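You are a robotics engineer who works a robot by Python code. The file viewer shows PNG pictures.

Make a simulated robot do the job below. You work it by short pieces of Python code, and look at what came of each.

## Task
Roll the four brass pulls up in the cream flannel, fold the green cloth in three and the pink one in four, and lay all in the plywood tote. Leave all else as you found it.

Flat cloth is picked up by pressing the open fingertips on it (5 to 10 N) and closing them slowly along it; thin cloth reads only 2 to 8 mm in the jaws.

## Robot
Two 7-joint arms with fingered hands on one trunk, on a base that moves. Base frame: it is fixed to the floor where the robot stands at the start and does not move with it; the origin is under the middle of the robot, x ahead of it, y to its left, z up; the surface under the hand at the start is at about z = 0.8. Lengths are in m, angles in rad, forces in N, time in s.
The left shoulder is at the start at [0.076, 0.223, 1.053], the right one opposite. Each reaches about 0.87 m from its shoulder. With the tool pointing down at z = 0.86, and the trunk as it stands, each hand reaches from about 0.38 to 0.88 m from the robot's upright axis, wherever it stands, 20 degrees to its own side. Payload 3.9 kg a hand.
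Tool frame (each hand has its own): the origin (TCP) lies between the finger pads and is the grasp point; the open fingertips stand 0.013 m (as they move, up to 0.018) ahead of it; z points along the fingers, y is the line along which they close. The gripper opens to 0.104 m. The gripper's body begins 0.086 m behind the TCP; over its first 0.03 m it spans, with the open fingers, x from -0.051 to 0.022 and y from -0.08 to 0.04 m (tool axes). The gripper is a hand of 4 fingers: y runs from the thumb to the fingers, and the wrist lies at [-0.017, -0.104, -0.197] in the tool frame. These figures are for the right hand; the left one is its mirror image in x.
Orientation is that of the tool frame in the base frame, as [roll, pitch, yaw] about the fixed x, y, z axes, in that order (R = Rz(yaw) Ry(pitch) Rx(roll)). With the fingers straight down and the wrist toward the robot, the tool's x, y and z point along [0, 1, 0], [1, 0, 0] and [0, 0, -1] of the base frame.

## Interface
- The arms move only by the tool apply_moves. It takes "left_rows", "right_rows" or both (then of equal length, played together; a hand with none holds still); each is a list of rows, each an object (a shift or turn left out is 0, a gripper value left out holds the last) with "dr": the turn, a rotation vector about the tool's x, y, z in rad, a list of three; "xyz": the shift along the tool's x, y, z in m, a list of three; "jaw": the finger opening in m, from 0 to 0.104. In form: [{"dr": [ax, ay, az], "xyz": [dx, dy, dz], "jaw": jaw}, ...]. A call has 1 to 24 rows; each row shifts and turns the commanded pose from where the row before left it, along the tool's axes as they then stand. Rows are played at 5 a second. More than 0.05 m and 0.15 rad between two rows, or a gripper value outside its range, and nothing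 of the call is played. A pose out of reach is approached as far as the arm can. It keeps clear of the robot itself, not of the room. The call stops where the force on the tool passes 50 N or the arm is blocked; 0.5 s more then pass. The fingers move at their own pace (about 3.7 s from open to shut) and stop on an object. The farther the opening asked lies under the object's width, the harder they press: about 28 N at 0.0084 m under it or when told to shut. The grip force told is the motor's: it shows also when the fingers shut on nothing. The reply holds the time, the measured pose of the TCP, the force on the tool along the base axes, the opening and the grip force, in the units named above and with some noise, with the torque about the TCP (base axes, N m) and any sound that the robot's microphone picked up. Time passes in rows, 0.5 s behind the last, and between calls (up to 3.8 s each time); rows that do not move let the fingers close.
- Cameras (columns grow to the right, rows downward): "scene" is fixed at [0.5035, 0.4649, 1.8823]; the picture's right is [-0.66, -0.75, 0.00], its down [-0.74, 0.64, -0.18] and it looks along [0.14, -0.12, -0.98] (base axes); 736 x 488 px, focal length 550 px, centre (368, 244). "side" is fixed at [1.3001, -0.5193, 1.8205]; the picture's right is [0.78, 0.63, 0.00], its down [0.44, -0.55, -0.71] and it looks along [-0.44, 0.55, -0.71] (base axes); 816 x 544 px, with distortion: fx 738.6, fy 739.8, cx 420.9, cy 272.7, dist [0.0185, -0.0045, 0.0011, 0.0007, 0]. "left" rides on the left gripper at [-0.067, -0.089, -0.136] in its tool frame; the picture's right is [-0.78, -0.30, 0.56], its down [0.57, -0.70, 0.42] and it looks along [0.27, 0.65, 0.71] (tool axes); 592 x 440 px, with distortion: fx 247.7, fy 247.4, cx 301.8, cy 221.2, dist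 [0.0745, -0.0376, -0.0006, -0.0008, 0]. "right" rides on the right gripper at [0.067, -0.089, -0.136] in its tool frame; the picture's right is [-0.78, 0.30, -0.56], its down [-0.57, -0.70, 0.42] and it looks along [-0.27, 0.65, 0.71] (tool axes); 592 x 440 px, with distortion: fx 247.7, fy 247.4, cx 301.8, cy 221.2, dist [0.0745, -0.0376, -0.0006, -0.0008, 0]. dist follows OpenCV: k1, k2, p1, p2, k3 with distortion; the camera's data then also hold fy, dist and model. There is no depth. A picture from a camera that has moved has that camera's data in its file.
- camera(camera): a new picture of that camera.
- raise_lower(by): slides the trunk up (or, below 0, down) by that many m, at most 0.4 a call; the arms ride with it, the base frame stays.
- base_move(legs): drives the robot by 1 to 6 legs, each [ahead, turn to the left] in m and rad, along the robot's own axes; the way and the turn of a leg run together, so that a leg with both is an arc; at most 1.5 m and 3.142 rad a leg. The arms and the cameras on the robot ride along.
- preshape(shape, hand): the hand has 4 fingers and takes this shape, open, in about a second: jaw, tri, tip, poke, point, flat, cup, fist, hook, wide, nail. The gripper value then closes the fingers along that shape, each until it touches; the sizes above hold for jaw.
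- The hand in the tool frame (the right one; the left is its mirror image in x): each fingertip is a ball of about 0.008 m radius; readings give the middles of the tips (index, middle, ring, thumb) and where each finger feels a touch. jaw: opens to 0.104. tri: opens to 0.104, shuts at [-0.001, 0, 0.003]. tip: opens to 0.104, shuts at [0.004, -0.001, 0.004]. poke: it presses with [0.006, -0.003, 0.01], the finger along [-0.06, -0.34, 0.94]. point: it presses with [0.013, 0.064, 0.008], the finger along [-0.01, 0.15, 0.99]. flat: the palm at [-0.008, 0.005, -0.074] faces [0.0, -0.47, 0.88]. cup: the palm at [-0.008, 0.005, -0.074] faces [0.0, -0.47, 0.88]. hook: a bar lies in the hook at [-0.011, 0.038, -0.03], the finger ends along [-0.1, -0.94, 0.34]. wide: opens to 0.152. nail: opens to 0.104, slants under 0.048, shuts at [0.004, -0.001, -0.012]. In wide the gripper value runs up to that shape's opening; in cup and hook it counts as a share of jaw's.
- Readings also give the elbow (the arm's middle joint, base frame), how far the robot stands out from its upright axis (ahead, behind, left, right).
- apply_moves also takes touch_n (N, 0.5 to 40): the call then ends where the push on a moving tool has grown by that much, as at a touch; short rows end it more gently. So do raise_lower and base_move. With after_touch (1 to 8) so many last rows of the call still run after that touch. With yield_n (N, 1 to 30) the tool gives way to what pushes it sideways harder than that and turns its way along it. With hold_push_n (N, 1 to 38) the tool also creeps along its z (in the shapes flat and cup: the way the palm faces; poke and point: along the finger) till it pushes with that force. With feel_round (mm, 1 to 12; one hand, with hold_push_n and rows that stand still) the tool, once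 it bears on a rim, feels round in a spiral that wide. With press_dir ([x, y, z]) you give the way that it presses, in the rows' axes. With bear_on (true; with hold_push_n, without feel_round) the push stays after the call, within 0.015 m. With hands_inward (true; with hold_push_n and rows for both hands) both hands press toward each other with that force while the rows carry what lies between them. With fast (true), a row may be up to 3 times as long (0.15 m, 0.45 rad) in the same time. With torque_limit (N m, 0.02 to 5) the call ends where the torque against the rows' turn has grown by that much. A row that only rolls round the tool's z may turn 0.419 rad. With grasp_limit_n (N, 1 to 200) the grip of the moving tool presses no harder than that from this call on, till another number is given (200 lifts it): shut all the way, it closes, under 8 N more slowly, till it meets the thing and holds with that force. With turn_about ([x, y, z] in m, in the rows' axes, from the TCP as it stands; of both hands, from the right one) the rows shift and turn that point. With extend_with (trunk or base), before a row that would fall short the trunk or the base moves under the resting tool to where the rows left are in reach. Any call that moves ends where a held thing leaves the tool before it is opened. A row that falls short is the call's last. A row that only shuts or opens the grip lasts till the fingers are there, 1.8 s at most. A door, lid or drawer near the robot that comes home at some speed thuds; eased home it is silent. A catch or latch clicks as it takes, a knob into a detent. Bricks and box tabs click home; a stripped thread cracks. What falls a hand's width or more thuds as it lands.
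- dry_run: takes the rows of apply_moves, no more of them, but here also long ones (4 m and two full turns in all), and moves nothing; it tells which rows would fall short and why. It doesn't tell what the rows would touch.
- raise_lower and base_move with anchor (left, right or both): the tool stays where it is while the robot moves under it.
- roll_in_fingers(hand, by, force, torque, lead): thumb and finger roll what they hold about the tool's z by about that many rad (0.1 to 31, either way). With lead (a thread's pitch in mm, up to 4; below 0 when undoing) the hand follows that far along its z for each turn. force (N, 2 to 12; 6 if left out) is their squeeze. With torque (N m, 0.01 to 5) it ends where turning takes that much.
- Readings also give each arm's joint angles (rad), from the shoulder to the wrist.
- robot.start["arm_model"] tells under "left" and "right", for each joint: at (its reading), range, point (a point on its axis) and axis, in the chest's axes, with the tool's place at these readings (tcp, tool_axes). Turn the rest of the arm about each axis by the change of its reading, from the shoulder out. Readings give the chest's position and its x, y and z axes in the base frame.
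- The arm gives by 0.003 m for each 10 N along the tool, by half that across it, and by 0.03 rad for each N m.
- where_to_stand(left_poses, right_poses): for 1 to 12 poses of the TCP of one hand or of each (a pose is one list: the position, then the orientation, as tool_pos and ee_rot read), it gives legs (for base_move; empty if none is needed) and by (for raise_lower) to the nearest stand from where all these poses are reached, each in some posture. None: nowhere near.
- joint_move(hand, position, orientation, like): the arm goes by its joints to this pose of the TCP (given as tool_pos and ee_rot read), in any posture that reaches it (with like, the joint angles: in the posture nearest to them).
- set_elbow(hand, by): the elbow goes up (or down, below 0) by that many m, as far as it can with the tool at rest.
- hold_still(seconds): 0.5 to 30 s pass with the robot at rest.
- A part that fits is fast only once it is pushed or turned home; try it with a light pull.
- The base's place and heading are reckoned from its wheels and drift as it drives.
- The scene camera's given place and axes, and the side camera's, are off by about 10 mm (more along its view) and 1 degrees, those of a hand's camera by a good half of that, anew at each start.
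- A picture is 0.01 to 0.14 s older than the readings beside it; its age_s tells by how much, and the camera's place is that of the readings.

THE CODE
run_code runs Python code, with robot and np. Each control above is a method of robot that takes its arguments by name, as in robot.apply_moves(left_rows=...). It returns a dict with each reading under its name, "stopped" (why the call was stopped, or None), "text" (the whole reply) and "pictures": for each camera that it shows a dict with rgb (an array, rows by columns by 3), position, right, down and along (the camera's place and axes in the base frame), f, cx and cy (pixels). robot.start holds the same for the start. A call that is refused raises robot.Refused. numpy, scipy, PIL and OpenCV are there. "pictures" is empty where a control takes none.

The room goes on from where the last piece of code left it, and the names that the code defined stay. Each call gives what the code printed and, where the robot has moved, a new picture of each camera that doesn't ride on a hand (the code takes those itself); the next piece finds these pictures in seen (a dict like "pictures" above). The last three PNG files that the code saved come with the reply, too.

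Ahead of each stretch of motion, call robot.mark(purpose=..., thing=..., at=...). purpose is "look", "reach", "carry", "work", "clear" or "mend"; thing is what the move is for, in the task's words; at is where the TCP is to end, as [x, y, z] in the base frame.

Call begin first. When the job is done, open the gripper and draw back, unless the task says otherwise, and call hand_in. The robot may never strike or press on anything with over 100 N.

Request:
begin()

```text
The code runs in /workdir/runs/start0.
time: 0.0
left_tool_pos: [0.5051, 0.3303, 0.958]
left_ee_rot: [-3.133, 0.0, 1.564]
left_wrist_force: [0.0, 0.0, 0.0]
left_wrist_torque: [0.0, 0.0, 0.0]
left_grip_width: 0.1036
left_finger_force: 0.1
left_shape: jaw
left_fingertips: [[-0.0109, 0.0585, 0.0039], [0.0117, 0.06, 0.0036], [0.0351, 0.0603, -0.0004], [0.0003, -0.0601, 0.0004]]
left_joint angles: [0.307, 0.99, 0.166, 2.288, 0.976, -1.778, 0.579]
left_elbow: [0.171, 0.461, 0.916]
right_tool_pos: [0.614, -0.1259, 0.9455]
right_ee_rot: [3.14, -0.004, 1.574]
right_wrist_force: [0.0, 0.0, 0.0]
right_wrist_torque: [0.0, 0.0, 0.0]
right_grip_width: 0.1036
right_finger_force: 0.1
right_shape: jaw
right_fingertips: [[0.0123, 0.0594, 0.003], [-0.011, 0.0602, 0.0036], [-0.0351, 0.0592, 0.0], [0.0002, -0.0604, 0.0006]]
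right_joint angles: [1.159, 1.009, -0.71, 1.676, -2.105, 1.485, -2.367]
right_elbow: [0.3111, -0.4072, 1.046]
trunk travel left (down, up): [-0.504, 0.436]
robot x, y, heading: [0.0048, -0.0007, -0.0]
stands out: [0.69, 0.24, 0.54, 0.48]
chest position: [0.0003, -0.0001, 1.0515]
chest axes: [[1.0, 0.0, -0.0002], [0.0, 1.0, -0.0001], [0.0002, 0.0001, 1.0]]
at 0 s; pictures: scene, side
```

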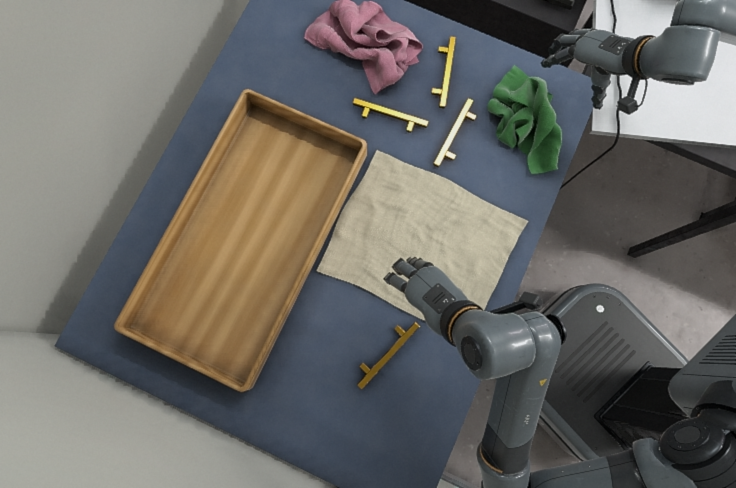

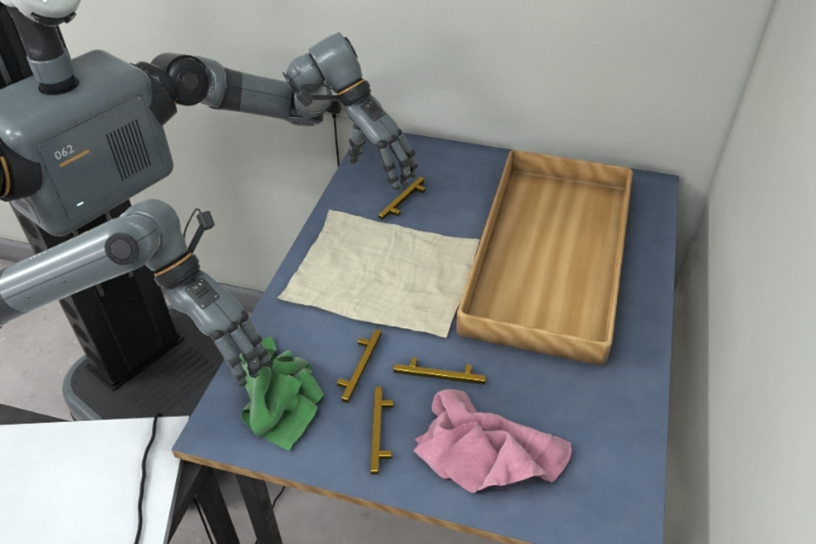

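```python
import numpy as np, cv2
from PIL import Image
print(robot.start.keys())
P=robot.start['pictures']
for k,v in P.items():
    print(k,{a:(b if a!='rgb' else b.shape) for a,b in v.items()})
print(robot.start['arm_model'])
import os; print(os.listdir('.'))
for c in ['left','right']:
    r=robot.camera(camera=c)
    print(r['text'])
    p=r['pictures'][c]
    print({a:(b if a!='rgb' else b.shape) for a,b in p.items()})
    Image.fromarray(p['rgb']).resize((1184,880),Image.LANCZOS).save(c+'.png')
```

```text
dict_keys(['stopped', 'text', 'time', 'left_tool_pos', 'left_ee_rot', 'left_wrist_force', 'left_wrist_torque', 'left_grip_width', 'left_finger_force', 'left_shape', 'left_fingertips', 'left_joint angles', 'left_elbow', 'right_tool_pos', 'right_ee_rot', 'right_wrist_force', 'right_wrist_torque', 'right_grip_width', 'right_finger_force', 'right_shape', 'right_fingertips', 'right_joint angles', 'right_elbow', 'trunk travel left (down, up)', 'robot x, y, heading', 'stands out', 'chest position', 'chest axes', 'pictures', 'arm_model'])
scene {'position': array([0.5035, 0.4649, 1.8823]), 'right': array([-0.6563, -0.7545,  0.    ]), 'down': array([-0.7415,  0.6449, -0.185 ]), 'along': array([ 0.1396, -0.1214, -0.9827]), 'f': 550.2, 'cx': 368.0, 'cy': 244.0, 'age_s': 0.139, 'rgb': (488, 736, 3)}
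right {'position': array([ 0.5245, -0.0589,  1.0823]), 'right': array([ 0.2976, -0.7766,  0.5553]), 'down': array([-0.698 , -0.5738, -0.4283]), 'along': array([ 0.6513, -0.2602, -0.7128]), 'f': 247.7, 'cx': 301.8, 'cy': 221.2, 'fy': 247.4, 'dist': array([ 0.0745, -0.0376, -0.0006, -0.0008,  0.    ]), 'model': 'radial', 'age_s': 0.131, 'rgb': (440, 592, 3)}
left {'position': array([0.4158, 0.2638, 1.0955]), 'right': array([-0.3057, -0.7733, -0.5554]), 'down': array([-0.7006,  0.5777, -0.4188]), 'along': array([ 0.6448,  0.261 , -0.7185]), 'f': 247.7, 'cx': 301.8, 'cy': 221.2, 'fy': 247.4, 'dist': array([ 0.0745, -0.0376, -0.0006, -0.0008,  0.    ]), 'model': 'radial', 'age_s': 0.116, 'rgb': (440, 592, 3)}
side {'position': array([ 1.3001, -0.5193,  1.8205]), 'right': array([0.7799, 0.6259, 0.    ]), 'down': array([ 0.4415, -0.5501, -0.7089]), 'along': array([-0.4437,  0.5528, -0.7053]), 'f': 738.6, 'cx': 420.9, 'cy': 272.7, 'fy': 739.8, 'dist': array([ 0.0185, -0.0045,  0.0011,  0.0007,  0.    ]), 'model': 'radial', 'age_s': 0.125, 'rgb': (544, 816, 3)}
{'left': {'at': [0.30665, 0.98943, 0.16668, 2.2883, 0.97546, -1.77901, 0.57893], 'range': [[-1.15192, 2.96706], [-0.40143, 2.56563], [-2.56563, 2.56563], [0.03491, 2.51327], [-2.86234, 2.86234], [-2.00713, 2.00713], [-3.00197, 3.00197]], 'point': [[0.0698, 0.1535, 0.0001], [0.076, 0.2227, 0.001], [0.0962, 0.2943, -0.0436], [0.1705, 0.4615, -0.1353], [0.2514, 0.4213, -0.0674], [0.4019, 0.3477, 0.1042], [0.4346, 0.3475, 0.06]], 'axis': [[0.0001, -0.9553, -0.2956], [0.9533, -0.0892, 0.2886], [-0.233, -0.8251, 0.5146], [0.3476, -0.5649, -0.7484], [-0.5311, 0.5391, -0.6537], [-0.4449, -0.834, -0.3264], [-0.5958, 0.0035, 0.8031]], 'slides': [False, False, False, False, False, False, False], 'tcp': [0.5047, 0.3303, -0.0932], 'tool_axes':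 [[0.0065, 1.0, 0.0005], [1.0, -0.0065, -0.0075], [-0.0075, 0.0006, -1.0]]}, 'right': {'at': [1.15907, 1.00828, -0.71017, 1.67464, -2.10452, 1.4851, -2.36597], 'range': [[-1.15192, 2.96706], [-0.40143, 2.56563], [-2.56563, 2.56563], [0.03491, 2.51327], [-2.86234, 2.86234], [-2.00713, 2.00713], [-3.00197, 3.00197]], 'point': [[0.0698, -0.1536, 0.0001], [0.0886, -0.2195, 0.0118], [0.149, -0.2812, 0.0033], [0.3105, -0.4064, -0.0059], [0.4005, -0.3494, 0.0319], [0.5088, -0.1435, 0.0904], [0.542, -0.1433, 0.0465]], 'axis': [[-0.0001, -0.9554, 0.2955], [-0.4001, -0.2708, -0.8756], [0.696, -0.7113, -0.0981], [-0.1912, -0.3153, 0.9295], [0.6161, 0.6986, 0.3638], [-0.5606, 0.7134, -0.4206], [0.6041, 0.0048, -0.7969]], 'slides': [False, False, False, False, False, False, False], 'tcp': [0.6137, -0.1257, -0.1058], 'tool_axes': [[-0.0037, 1.0, 0.0032], [1.0, 0.0037, 0.0028], [0.0028, 0.0032, -1.0]]}}
['now.json', '.link', '.new', '.mark', '.shown', 'printed.txt', 'pics']
taken
{'position': array([0.4158, 0.2638, 1.0955]), 'right': array([-0.3057, -0.7733, -0.5554]), 'down': array([-0.7006,  0.5777, -0.4188]), 'along': array([ 0.6448,  0.261 , -0.7185]), 'f': 247.7, 'cx': 301.8, 'cy': 221.2, 'fy': 247.4, 'dist': array([ 0.0745, -0.0376, -0.0006, -0.0008,  0.    ]), 'model': 'radial', 'age_s': 0.116, 'rgb': (440, 592, 3)}
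taken
{'position': array([ 0.5245, -0.0589,  1.0823]), 'right': array([ 0.2976, -0.7766,  0.5553]), 'down': array([-0.698 , -0.5738, -0.4283]), 'along': array([ 0.6513, -0.2602, -0.7128]), 'f': 247.7, 'cx': 301.8, 'cy': 221.2, 'fy': 247.4, 'dist': array([ 0.0745, -0.0376, -0.0006, -0.0008,  0.    ]), 'model': 'radial', 'age_s': 0.131, 'rgb': (440, 592, 3)}
at 0 s; pictures: left.png, right.png
```

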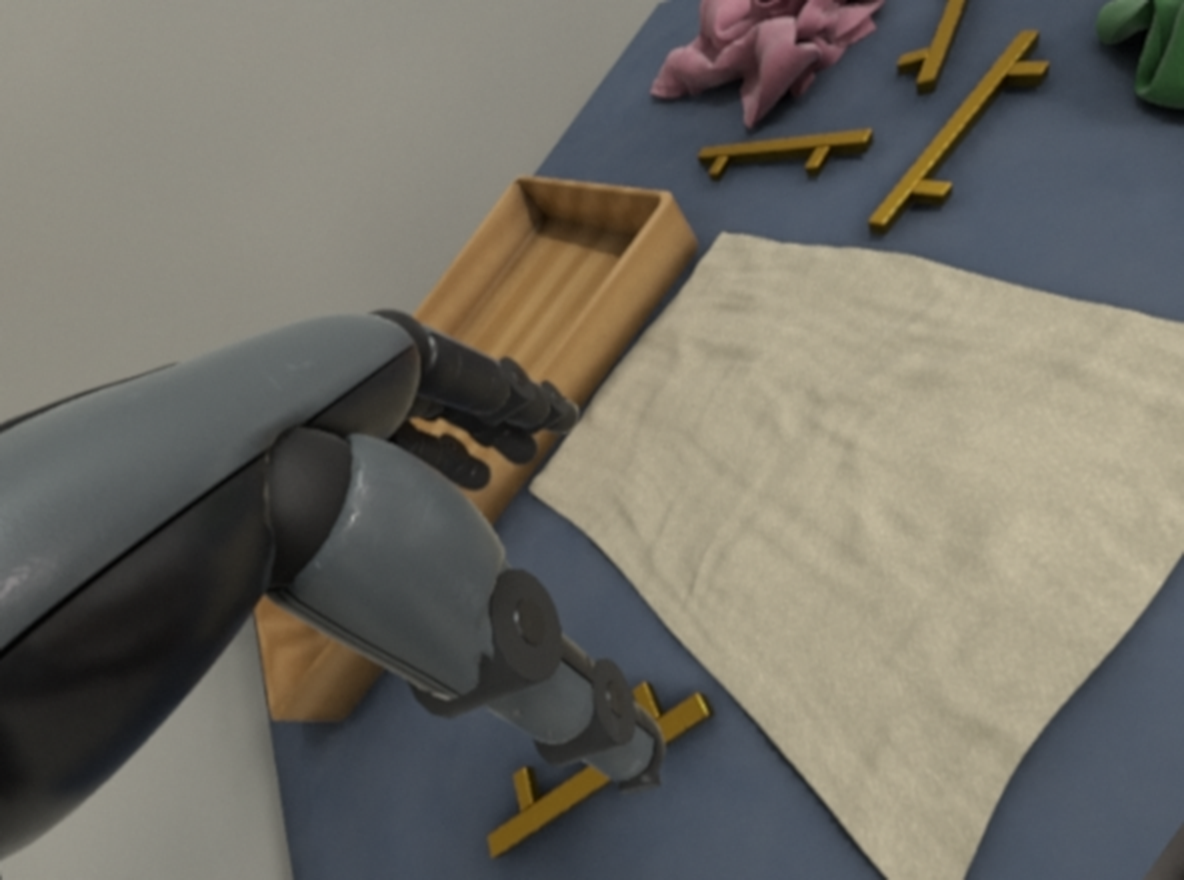

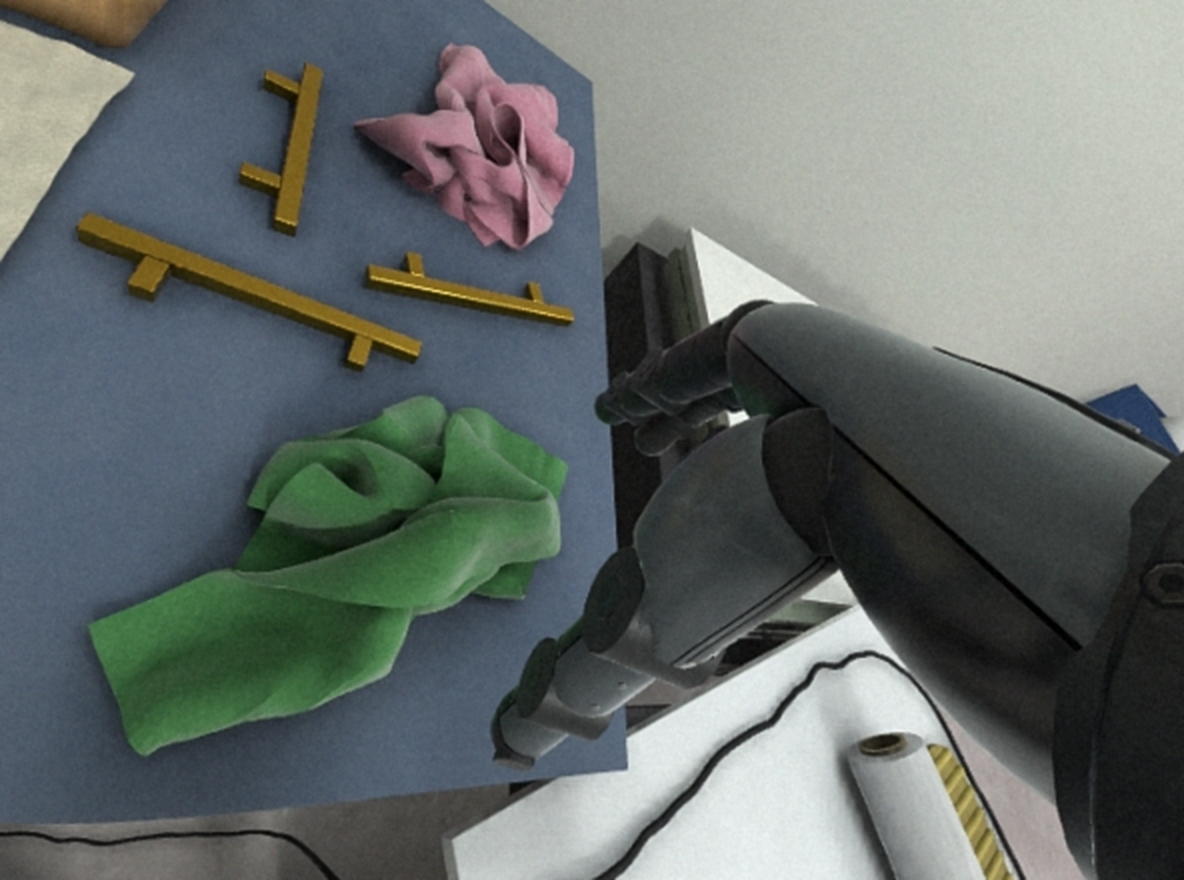

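```python
from scipy.spatial.transform import Rotation as Rot
def Kd(p):
    K=np.array([[p['f'],0,p['cx']],[0,p.get('fy',p['f']),p['cy']],[0,0,1.]])
    d=np.array(p.get('dist',np.zeros(5)),float)
    return K,d
def Rc(p): return np.array([p['right'],p['down'],p['along']],float)
def ray(p,uv):
    K,d=Kd(p)
    n=cv2.undistortPoints(np.array([[uv]],float),K,d)[0,0]
    v=Rc(p).T@np.array([n[0],n[1],1.]); return v/np.linalg.norm(v)
def onz(p,uv,z):
    v=ray(p,uv); o=np.array(p['position']); return o+v*(z-o[2])/v[2]
def proj(p,X):
    X=np.atleast_2d(X).astype(float); K,d=Kd(p)
    c=(X-p['position'])@Rc(p).T
    x=c[:,0]/c[:,2]; y=c[:,1]/c[:,2]; r2=x*x+y*y
    k=1+d[0]*r2+d[1]*r2*r2+d[4]*r2**3
    xd=x*k+2*d[2]*x*y+d[3]*(r2+2*x*x); yd=y*k+d[2]*(r2+2*y*y)+2*d[3]*x*y
    uv=np.stack([K[0,0]*xd+K[0,2],K[1,1]*yd+K[1,2]],1)
    uv[(c[:,2]<=0)|(r2>3.2)]=-1e4
    return uv
def tri(obs):
    A=np.zeros((3,3));b=np.zeros(3)
    for p,uv in obs:
        v=ray(p,uv);M=np.eye(3)-np.outer(v,v);A+=M;b+=M@p['position']
    X=np.linalg.solve(A,b)
    return X,[float(np.linalg.norm(np.cross(X-p['position'],ray(p,uv)))) for p,uv in obs]
def ortho(p,z,xr=(0.3,1.3),yr=(-0.35,0.95),s=800,grid=0.1):
    # image: up=+x, left=+y
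    xs=np.arange(xr[1],xr[0],-1/s); ys=np.arange(yr[1],yr[0],-1/s)
    XX,YY=np.meshgrid(xs,ys,indexing='ij')
    uv=proj(p,np.stack([XX.ravel(),YY.ravel(),np.full(XX.size,z)],1)).astype(np.float32).reshape(*XX.shape,2)
    im=cv2.remap(np.ascontiguousarray(p['rgb']),uv[...,0],uv[...,1],cv2.INTER_CUBIC)
    if grid:
        ov=im.copy()
        for x in np.arange(np.ceil(xr[0]/grid)*grid,xr[1],grid):
            r=int(round((xr[1]-x)*s)); cv2.line(ov,(0,r),(im.shape[1],r),(255,255,255),1); cv2.putText(im,'%.2f'%x,(2,r-2),0,0.4,(255,255,0),1); cv2.putText(ov,'%.2f'%x,(2,r-2),0,0.4,(255,255,0),1)
        for y in np.arange(np.ceil(yr[0]/grid)*grid,yr[1],grid):
            c=int(round((yr[1]-y)*s)); cv2.line(ov,(c,0),(c,im.shape[0]),(255,255,255),1); cv2.putText(im,'%.2f'%y,(c+2,12),0,0.4,(255,255,0),1); cv2.putText(ov,'%.2f'%y,(c+2,12),0,0.4,(255,255,0),1)
        im=cv2.addWeighted(im,0.75,ov,0.25,0)
    return im
def save(im,n): Image.fromarray(im).save(n)
def crop(p,box,k=4):
    x0,y0,x1,y1=box
    return cv2.resize(np.ascontiguousarray(p['rgb'][y0:y1,x0:x1]),None,fx=k,fy=k,interpolation=cv2.INTER_CUBIC)
S0={c:robot.camera(camera=c)['pictures'][c] for c in ['scene','side','left','right']}
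sc,sd,L,R=S0['scene'],S0['side'],S0['left'],S0['right']
print('fl corner far right',tri([(sc,(376,151)),(sd,(447,337)),(L,(361,116)),(R,(67,37))]))
print(tri([(sc,(376,151)),(sd,(447,337))]),tri([(L,(361,116)),(R,(67,37))]))
print('fl near right',tri([(sc,(528,221)),(sd,(278,298))]))
print('fl far left',tri([(sc,(317,271)),(L,(265,245))]))
print('table corner',tri([(sc,(594,76)),(sd,(173,450)),(R,(313,384))]))
save(ortho(sc,0.8),'o1.png'); save(ortho(sd,0.8),'o2.png')
```

```text
fl corner far right (array([0.79289927, 0.19254119, 0.80170108]), [0.001814544096042932, 0.009840941290545942, 0.0003608759024810696, 0.010705349280647015])
(array([0.7948834 , 0.18776954, 0.79303952]), [0.0012753284337646332, 0.0012753284337648136]) (array([0.78292321, 0.19518406, 0.8119513 ]), [0.0017176787947060321, 0.0017176787947060276])
fl near right (array([0.48375836, 0.05822047, 0.79721021]), [0.0037167033527614546, 0.00371670335276129])
fl far left (array([0.67980881, 0.44464411, 0.81008354]), [0.001553189350143569, 0.0015531893501436037])
table corner (array([ 0.60151128, -0.26846011,  0.79241   ]), [0.015886791734841647, 0.005449934557028953, 0.013601419239565064])
at 0 s; pictures: o1.png, o2.png
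```

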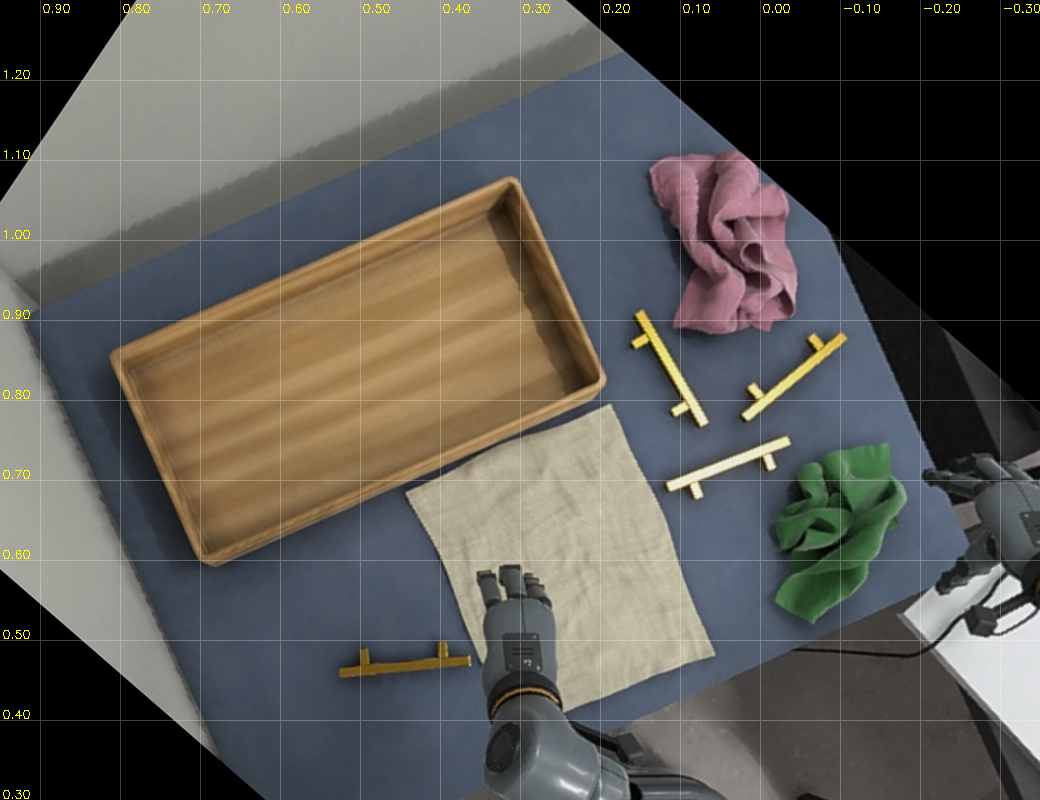

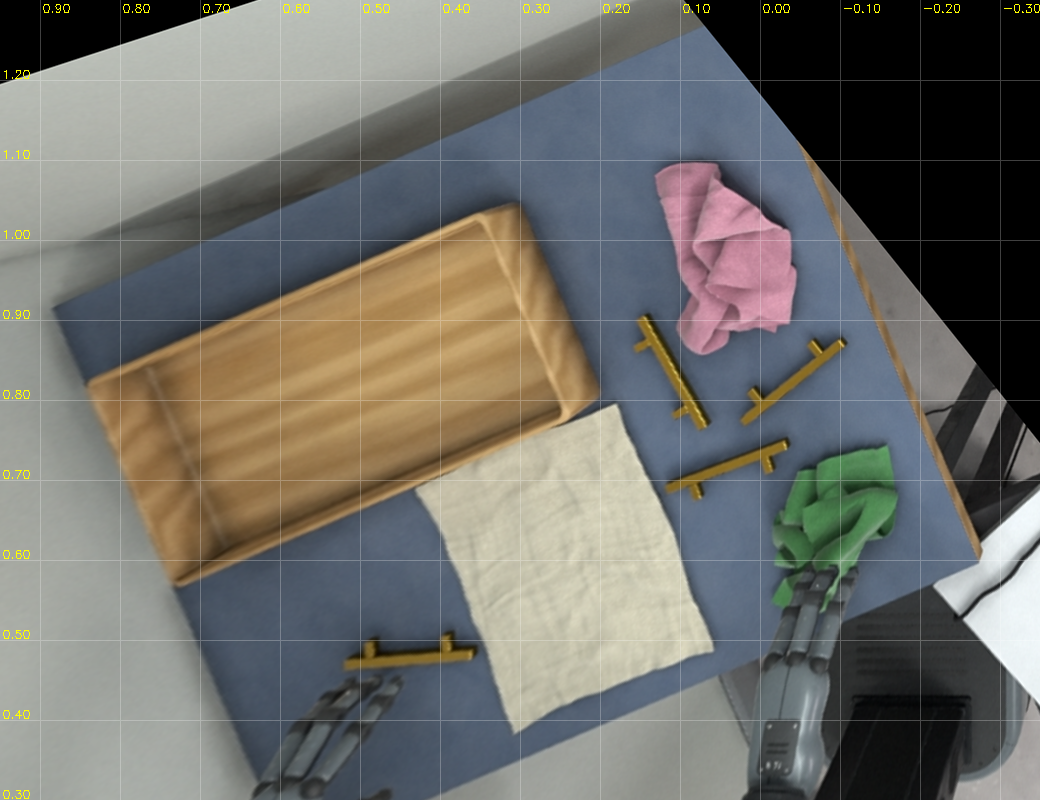

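```python
save(crop(sd,(0,0,816,544),2),'a.png'); save(crop(sc,(0,0,736,488),2),'b.png')
e1=onz(sc,(594,76),0.8);e2=onz(sc,(437,487),0.8); d=e2-e1; print(e1,e2,np.degrees(np.arctan2(-d[0],d[1])))
e1=onz(sd,(173,450),0.8);e2=onz(sd,(345,160),0.8); d=e2-e1; print(e1,e2,np.degrees(np.arctan2(-d[0],d[1])))
TH=np.radians(22.7)
U=np.array([np.cos(TH),np.sin(TH),0]);V=np.array([-np.sin(TH),np.cos(TH),0]);Z=np.array([0,0,1.])
def T(X): X=np.array(X); return np.array([X@U,X@V,X[2]]).round(4)
def W(u,v,z): return u*U+v*V+z*Z
for uv in [(0,245),(270,300),(20,250),(678,290)]: print('floor',uv,T(onz(sd,uv,0)))
for uv in [(540,310),(580,287),(610,287),(685,360),(545,420)]: print('base',uv,onz(sc,uv,0.2))
```

```text
[ 0.61618145 -0.26920658  0.8       ] [0.22876287 0.53486056 0.8       ] 25.725867645949375
[ 0.60072238 -0.27196674  0.8       ] [0.29015958 0.45846867 0.8       ] 23.033979191209507
floor (0, 245) [-1.0094  0.4942  0.    ]
floor (270, 300) [0.0405 0.5121 0.    ]
floor (20, 250) [-0.9234  0.4914  0.    ]
floor (678, 290) [1.3573 0.9398 0.    ]
base (540, 310) [ 0.24482323 -0.00369536  0.2       ]
base (580, 287) [ 0.21461448 -0.14535333  0.2       ]
base (610, 287) [ 0.15424154 -0.21475968  0.2       ]
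base (685, 360) [-0.14666548 -0.22689102  0.2       ]
base (545, 420) [0.00500601 0.21005419 0.2       ]
at 0 s; pictures: a.png, b.png
```

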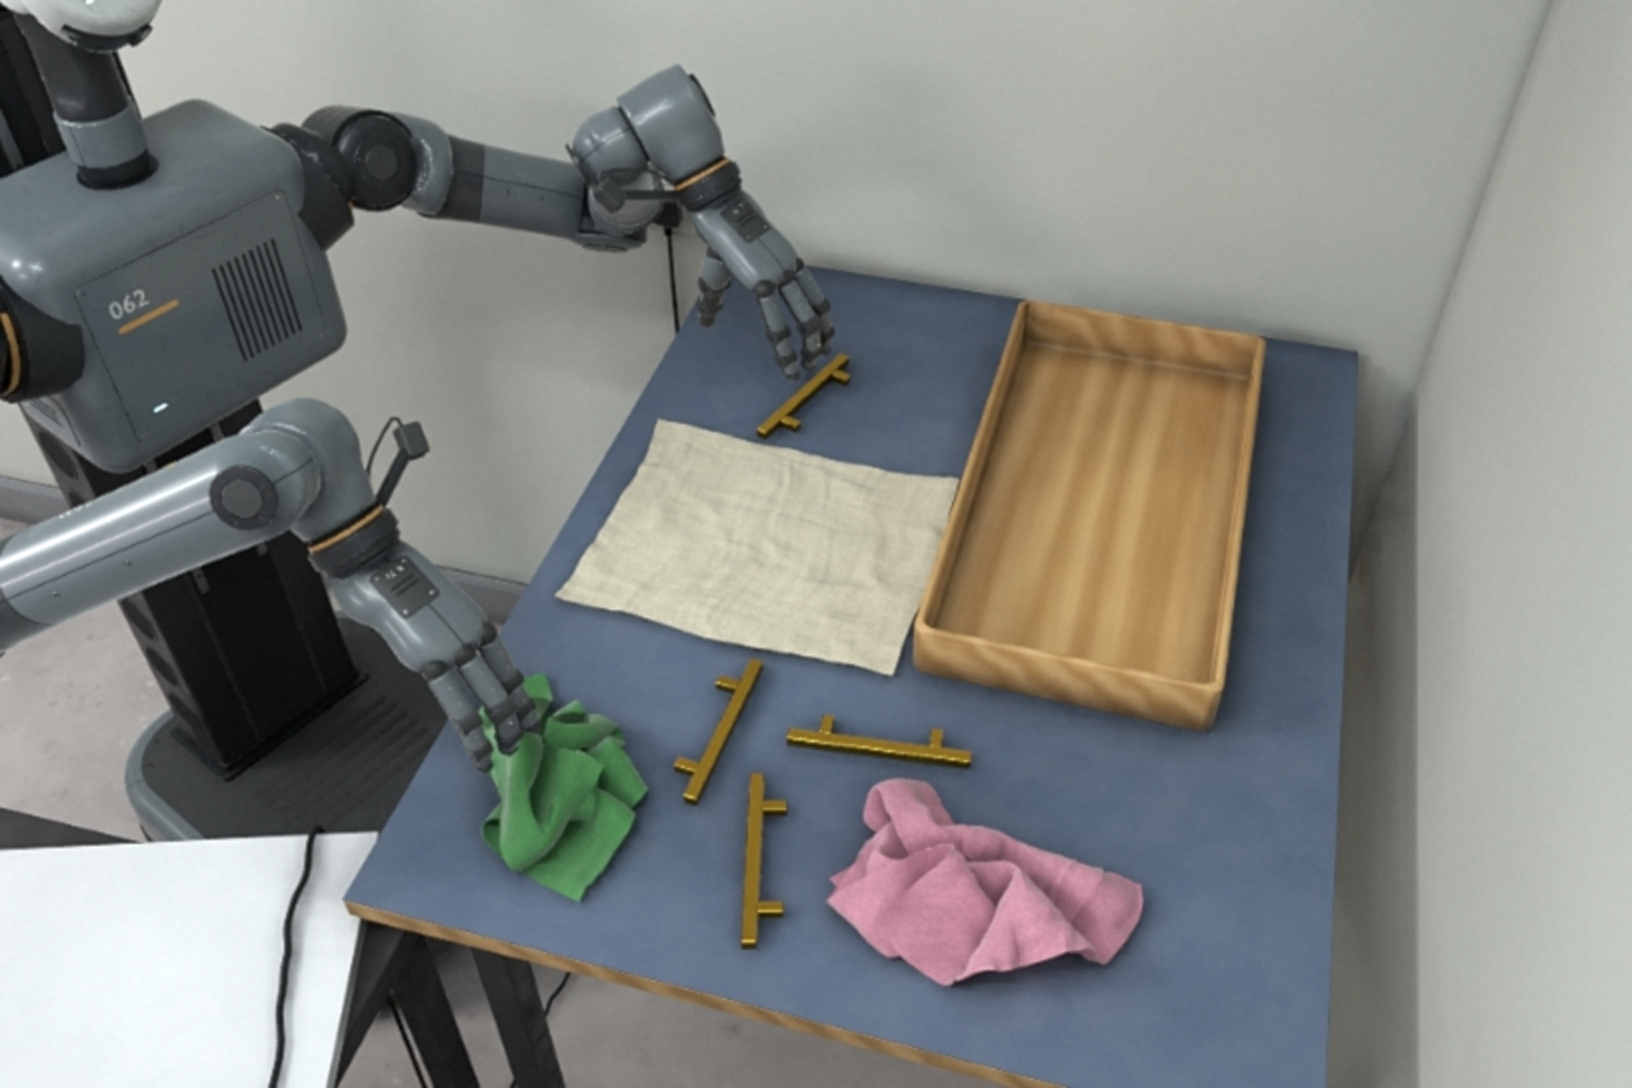

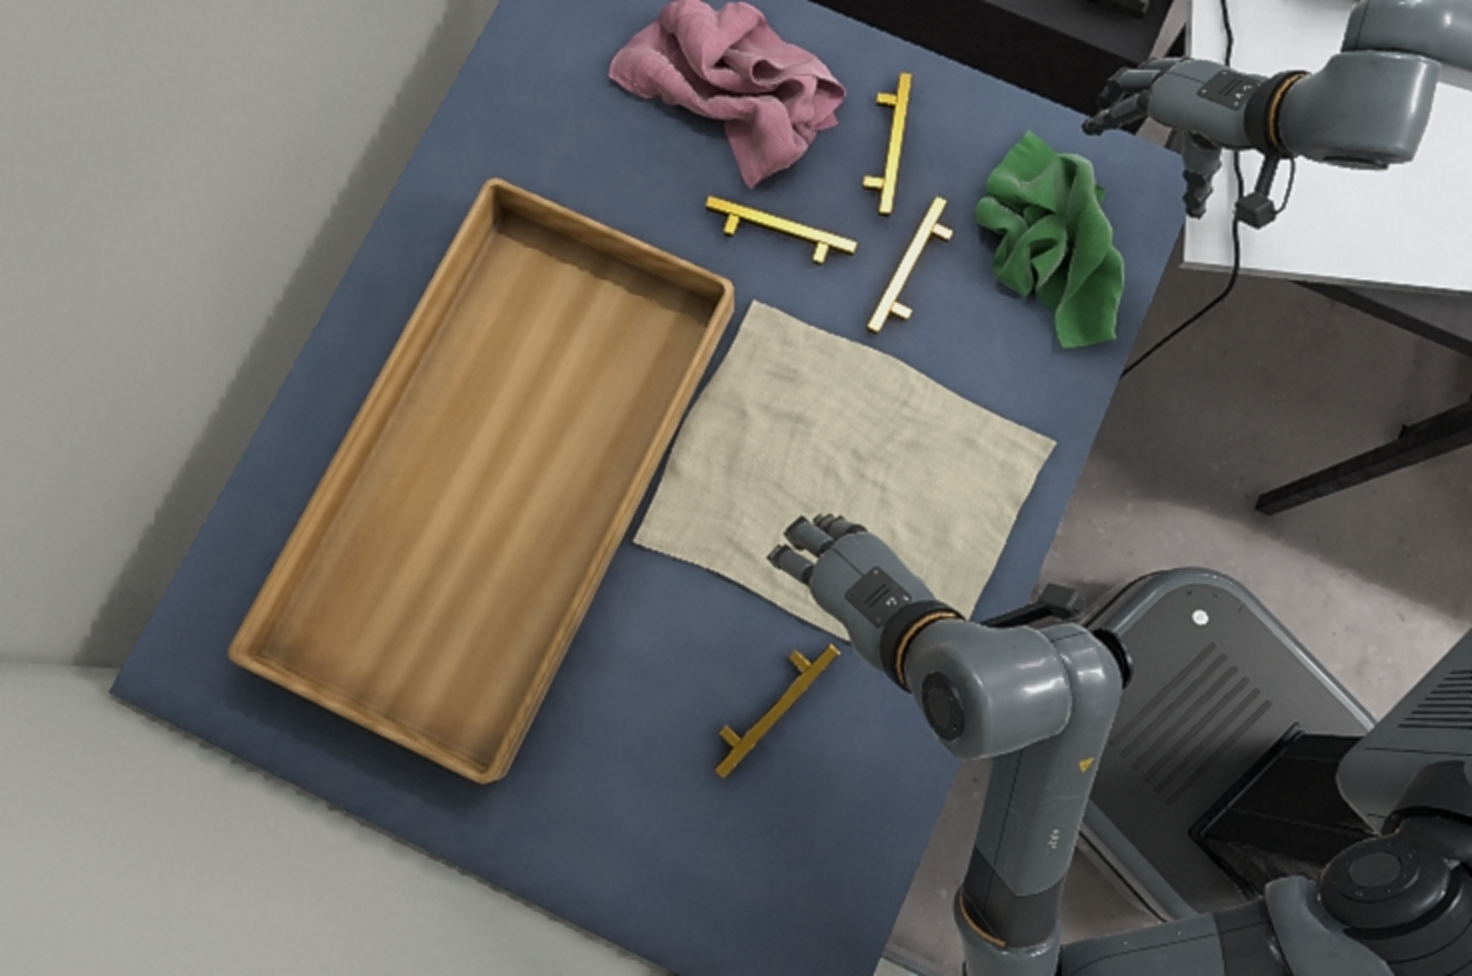

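```python
import time; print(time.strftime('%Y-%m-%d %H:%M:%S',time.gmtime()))
def avg(c,n=6):
    ps=[robot.camera(camera=c)['pictures'][c] for i in range(n)]
    p=dict(ps[-1]); p['rgb']=np.mean([q['rgb'].astype(float) for q in ps],0).round().astype(np.uint8); return p
S0={c:avg(c) for c in ['scene','side','left','right']}
sc,sd,L,R=S0['scene'],S0['side'],S0['left'],S0['right']
def gcrop(p,box,k=4,step=20):
    x0,y0,x1,y1=box; im=crop(p,box,k); ov=im.copy()
    for x in range((x0//step+1)*step,x1,step):
        c=int((x-x0+0.5)*k); cv2.line(ov,(c,0),(c,im.shape[0]),(255,255,255),1)
    for y in range((y0//step+1)*step,y1,step):
        c=int((y-y0+0.5)*k); cv2.line(ov,(0,c),(im.shape[1],c),(255,255,255),1)
    im=cv2.addWeighted(im,0.82,ov,0.18,0)
    for x in range((x0//step+1)*step,x1,step): cv2.putText(im,str(x),(int((x-x0+0.5)*k)+2,12),0,0.4,(255,255,0),1)
    for y in range((y0//step+1)*step,y1,step): cv2.putText(im,str(y),(2,int((y-y0+0.5)*k)-2),0,0.4,(255,255,0),1)
    return im
save(gcrop(R,(0,0,320,400),3),'a.png'); save(gcrop(sc,(290,0,600,240),4),'b.png'); save(gcrop(sd,(220,300,600,510),4),'c.png')
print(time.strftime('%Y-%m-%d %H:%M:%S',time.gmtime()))
```

```text
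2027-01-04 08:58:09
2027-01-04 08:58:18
at 0 s; pictures: a.png, b.png, c.png
```

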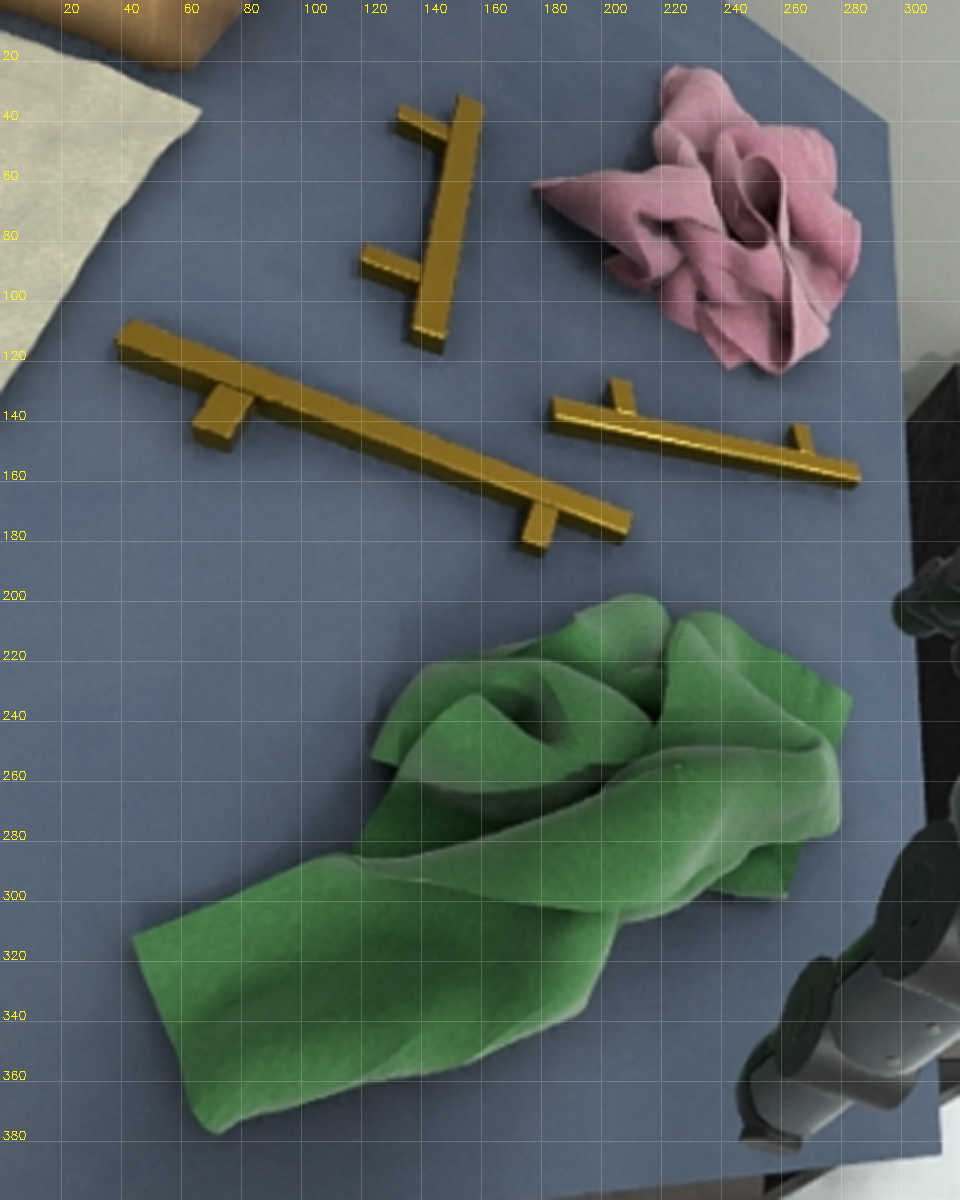

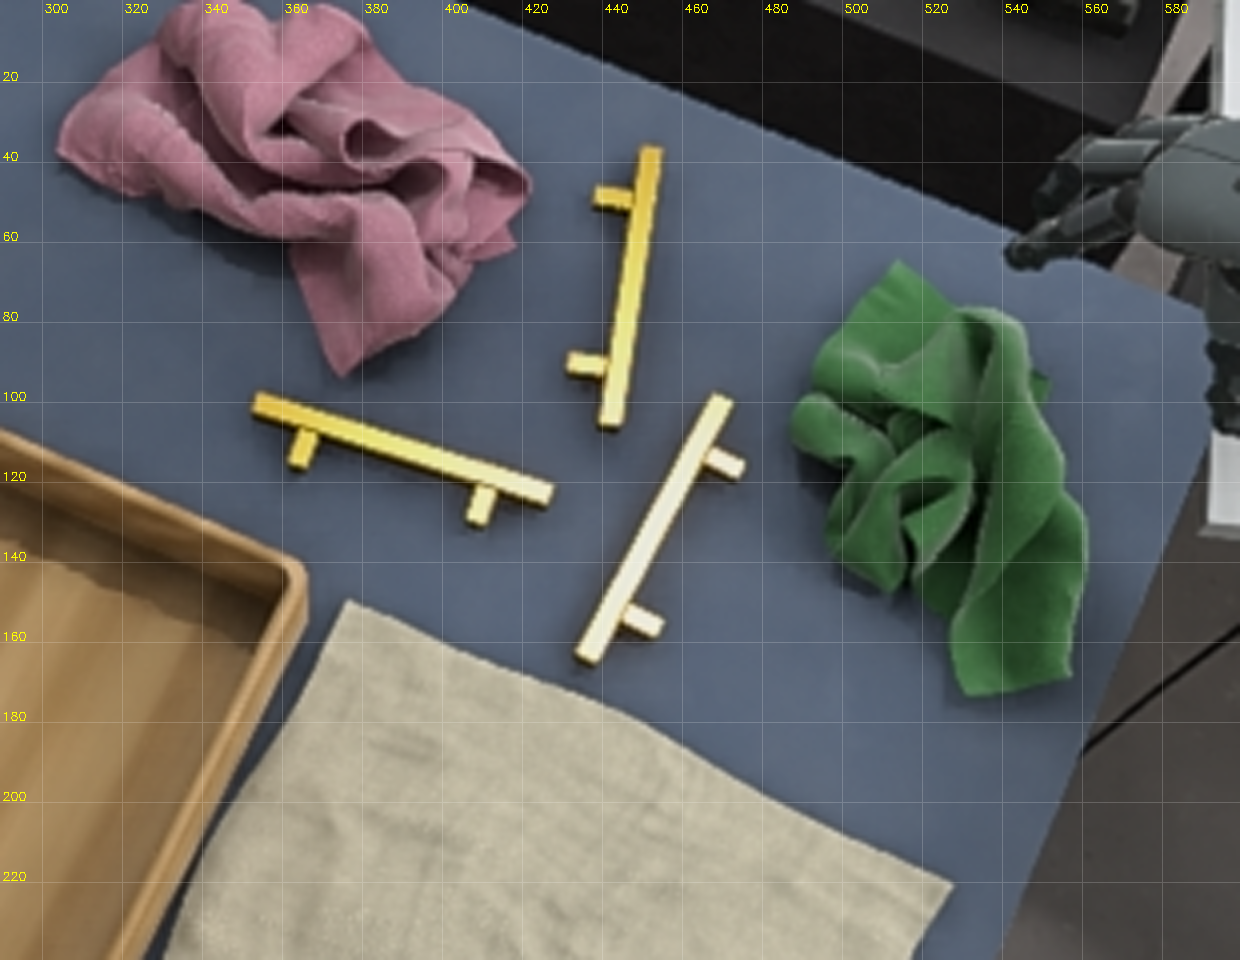

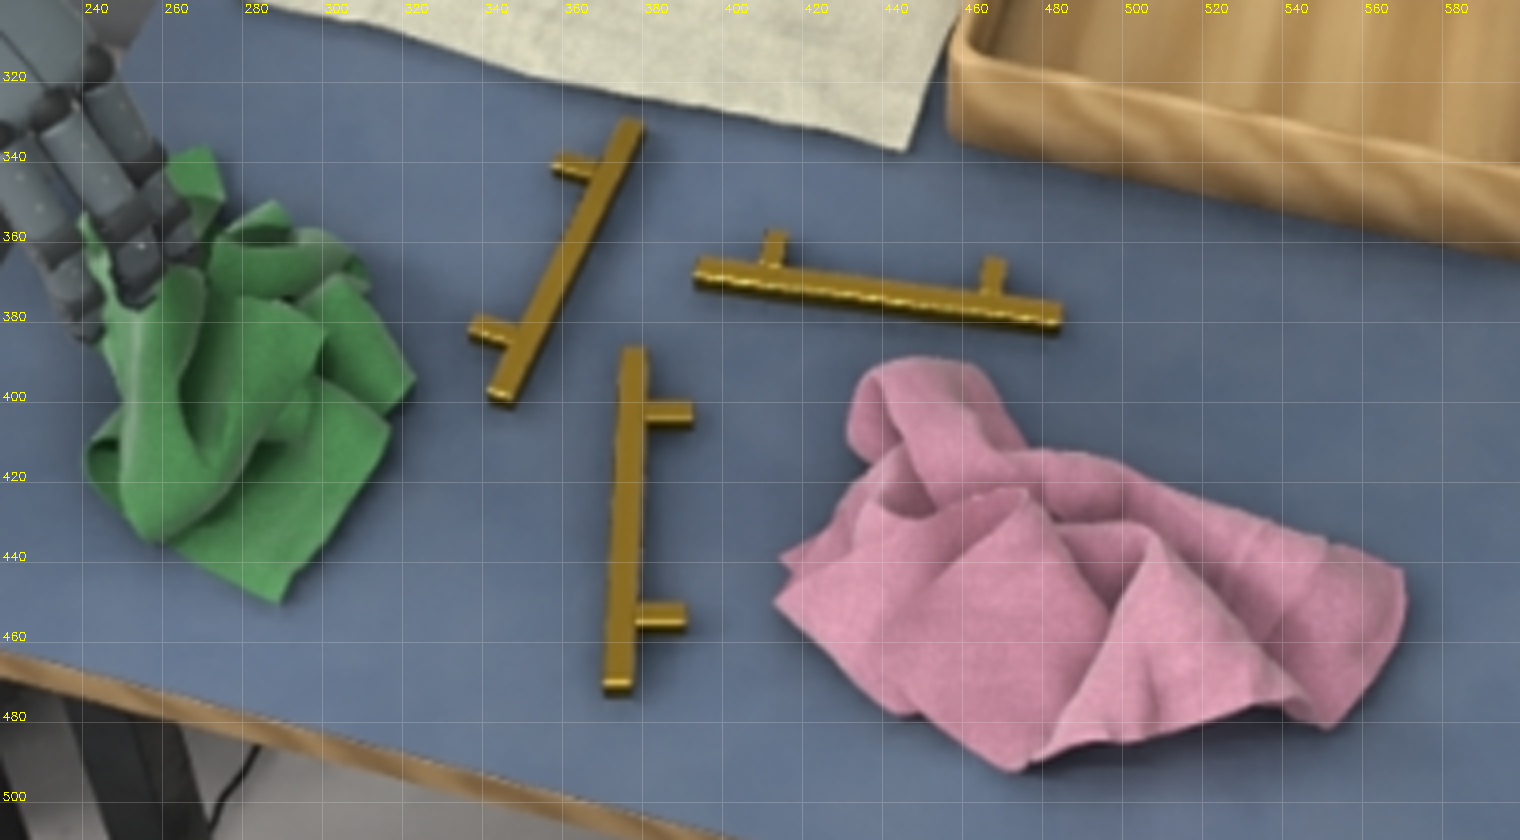

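```python
save(gcrop(L,(220,0,592,440),3),'a.png'); save(gcrop(sc,(300,230,500,410),5),'b.png'); save(gcrop(sd,(260,120,490,320),5),'c.png')
def Rm(rpy): return Rot.from_euler('xyz',rpy).as_matrix()
st=robot.start
for h in ['left','right']:
    Rh=Rm(st[h+'_ee_rot']); tips=np.array(st[h+'_tool_pos'])+np.array(st[h+'_fingertips'])@Rh.T
    print(h,tips.round(3)); 
    for c in S0: print(c,proj(S0[c],tips).round(1).tolist())
```

```text
left [[0.563 0.319 0.954]
 [0.565 0.342 0.954]
 [0.566 0.365 0.958]
 [0.445 0.331 0.958]]
scene [[409.4, 263.5], [398.9, 271.4], [388.5, 279.8], [451.7, 320.9]]
side [[394.7, 182.0], [403.0, 176.5], [410.9, 169.2], [352.7, 154.0]]
left [[291.2, 207.0], [270.9, 220.8], [248.4, 233.6], [330.5, 362.9]]
right [[-10000.0, -10000.0], [-10000.0, -10000.0], [-10000.0, -10000.0], [-10000.0, -10000.0]]
right [[ 0.673 -0.113  0.943]
 [ 0.674 -0.137  0.942]
 [ 0.673 -0.161  0.945]
 [ 0.554 -0.126  0.945]]
scene [[543.7, 68.2], [552.2, 60.4], [562.5, 52.0], [595.2, 109.4]]
side [[266.2, 353.5], [255.1, 363.6], [242.1, 371.9], [207.9, 320.3]]
left [[-10000.0, -10000.0], [-10000.0, -10000.0], [-10000.0, -10000.0], [-10000.0, -10000.0]]
right [[312.5, 206.1], [332.6, 221.5], [355.1, 236.0], [272.3, 365.8]]
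at 0 s; pictures: a.png, b.png, c.png
```

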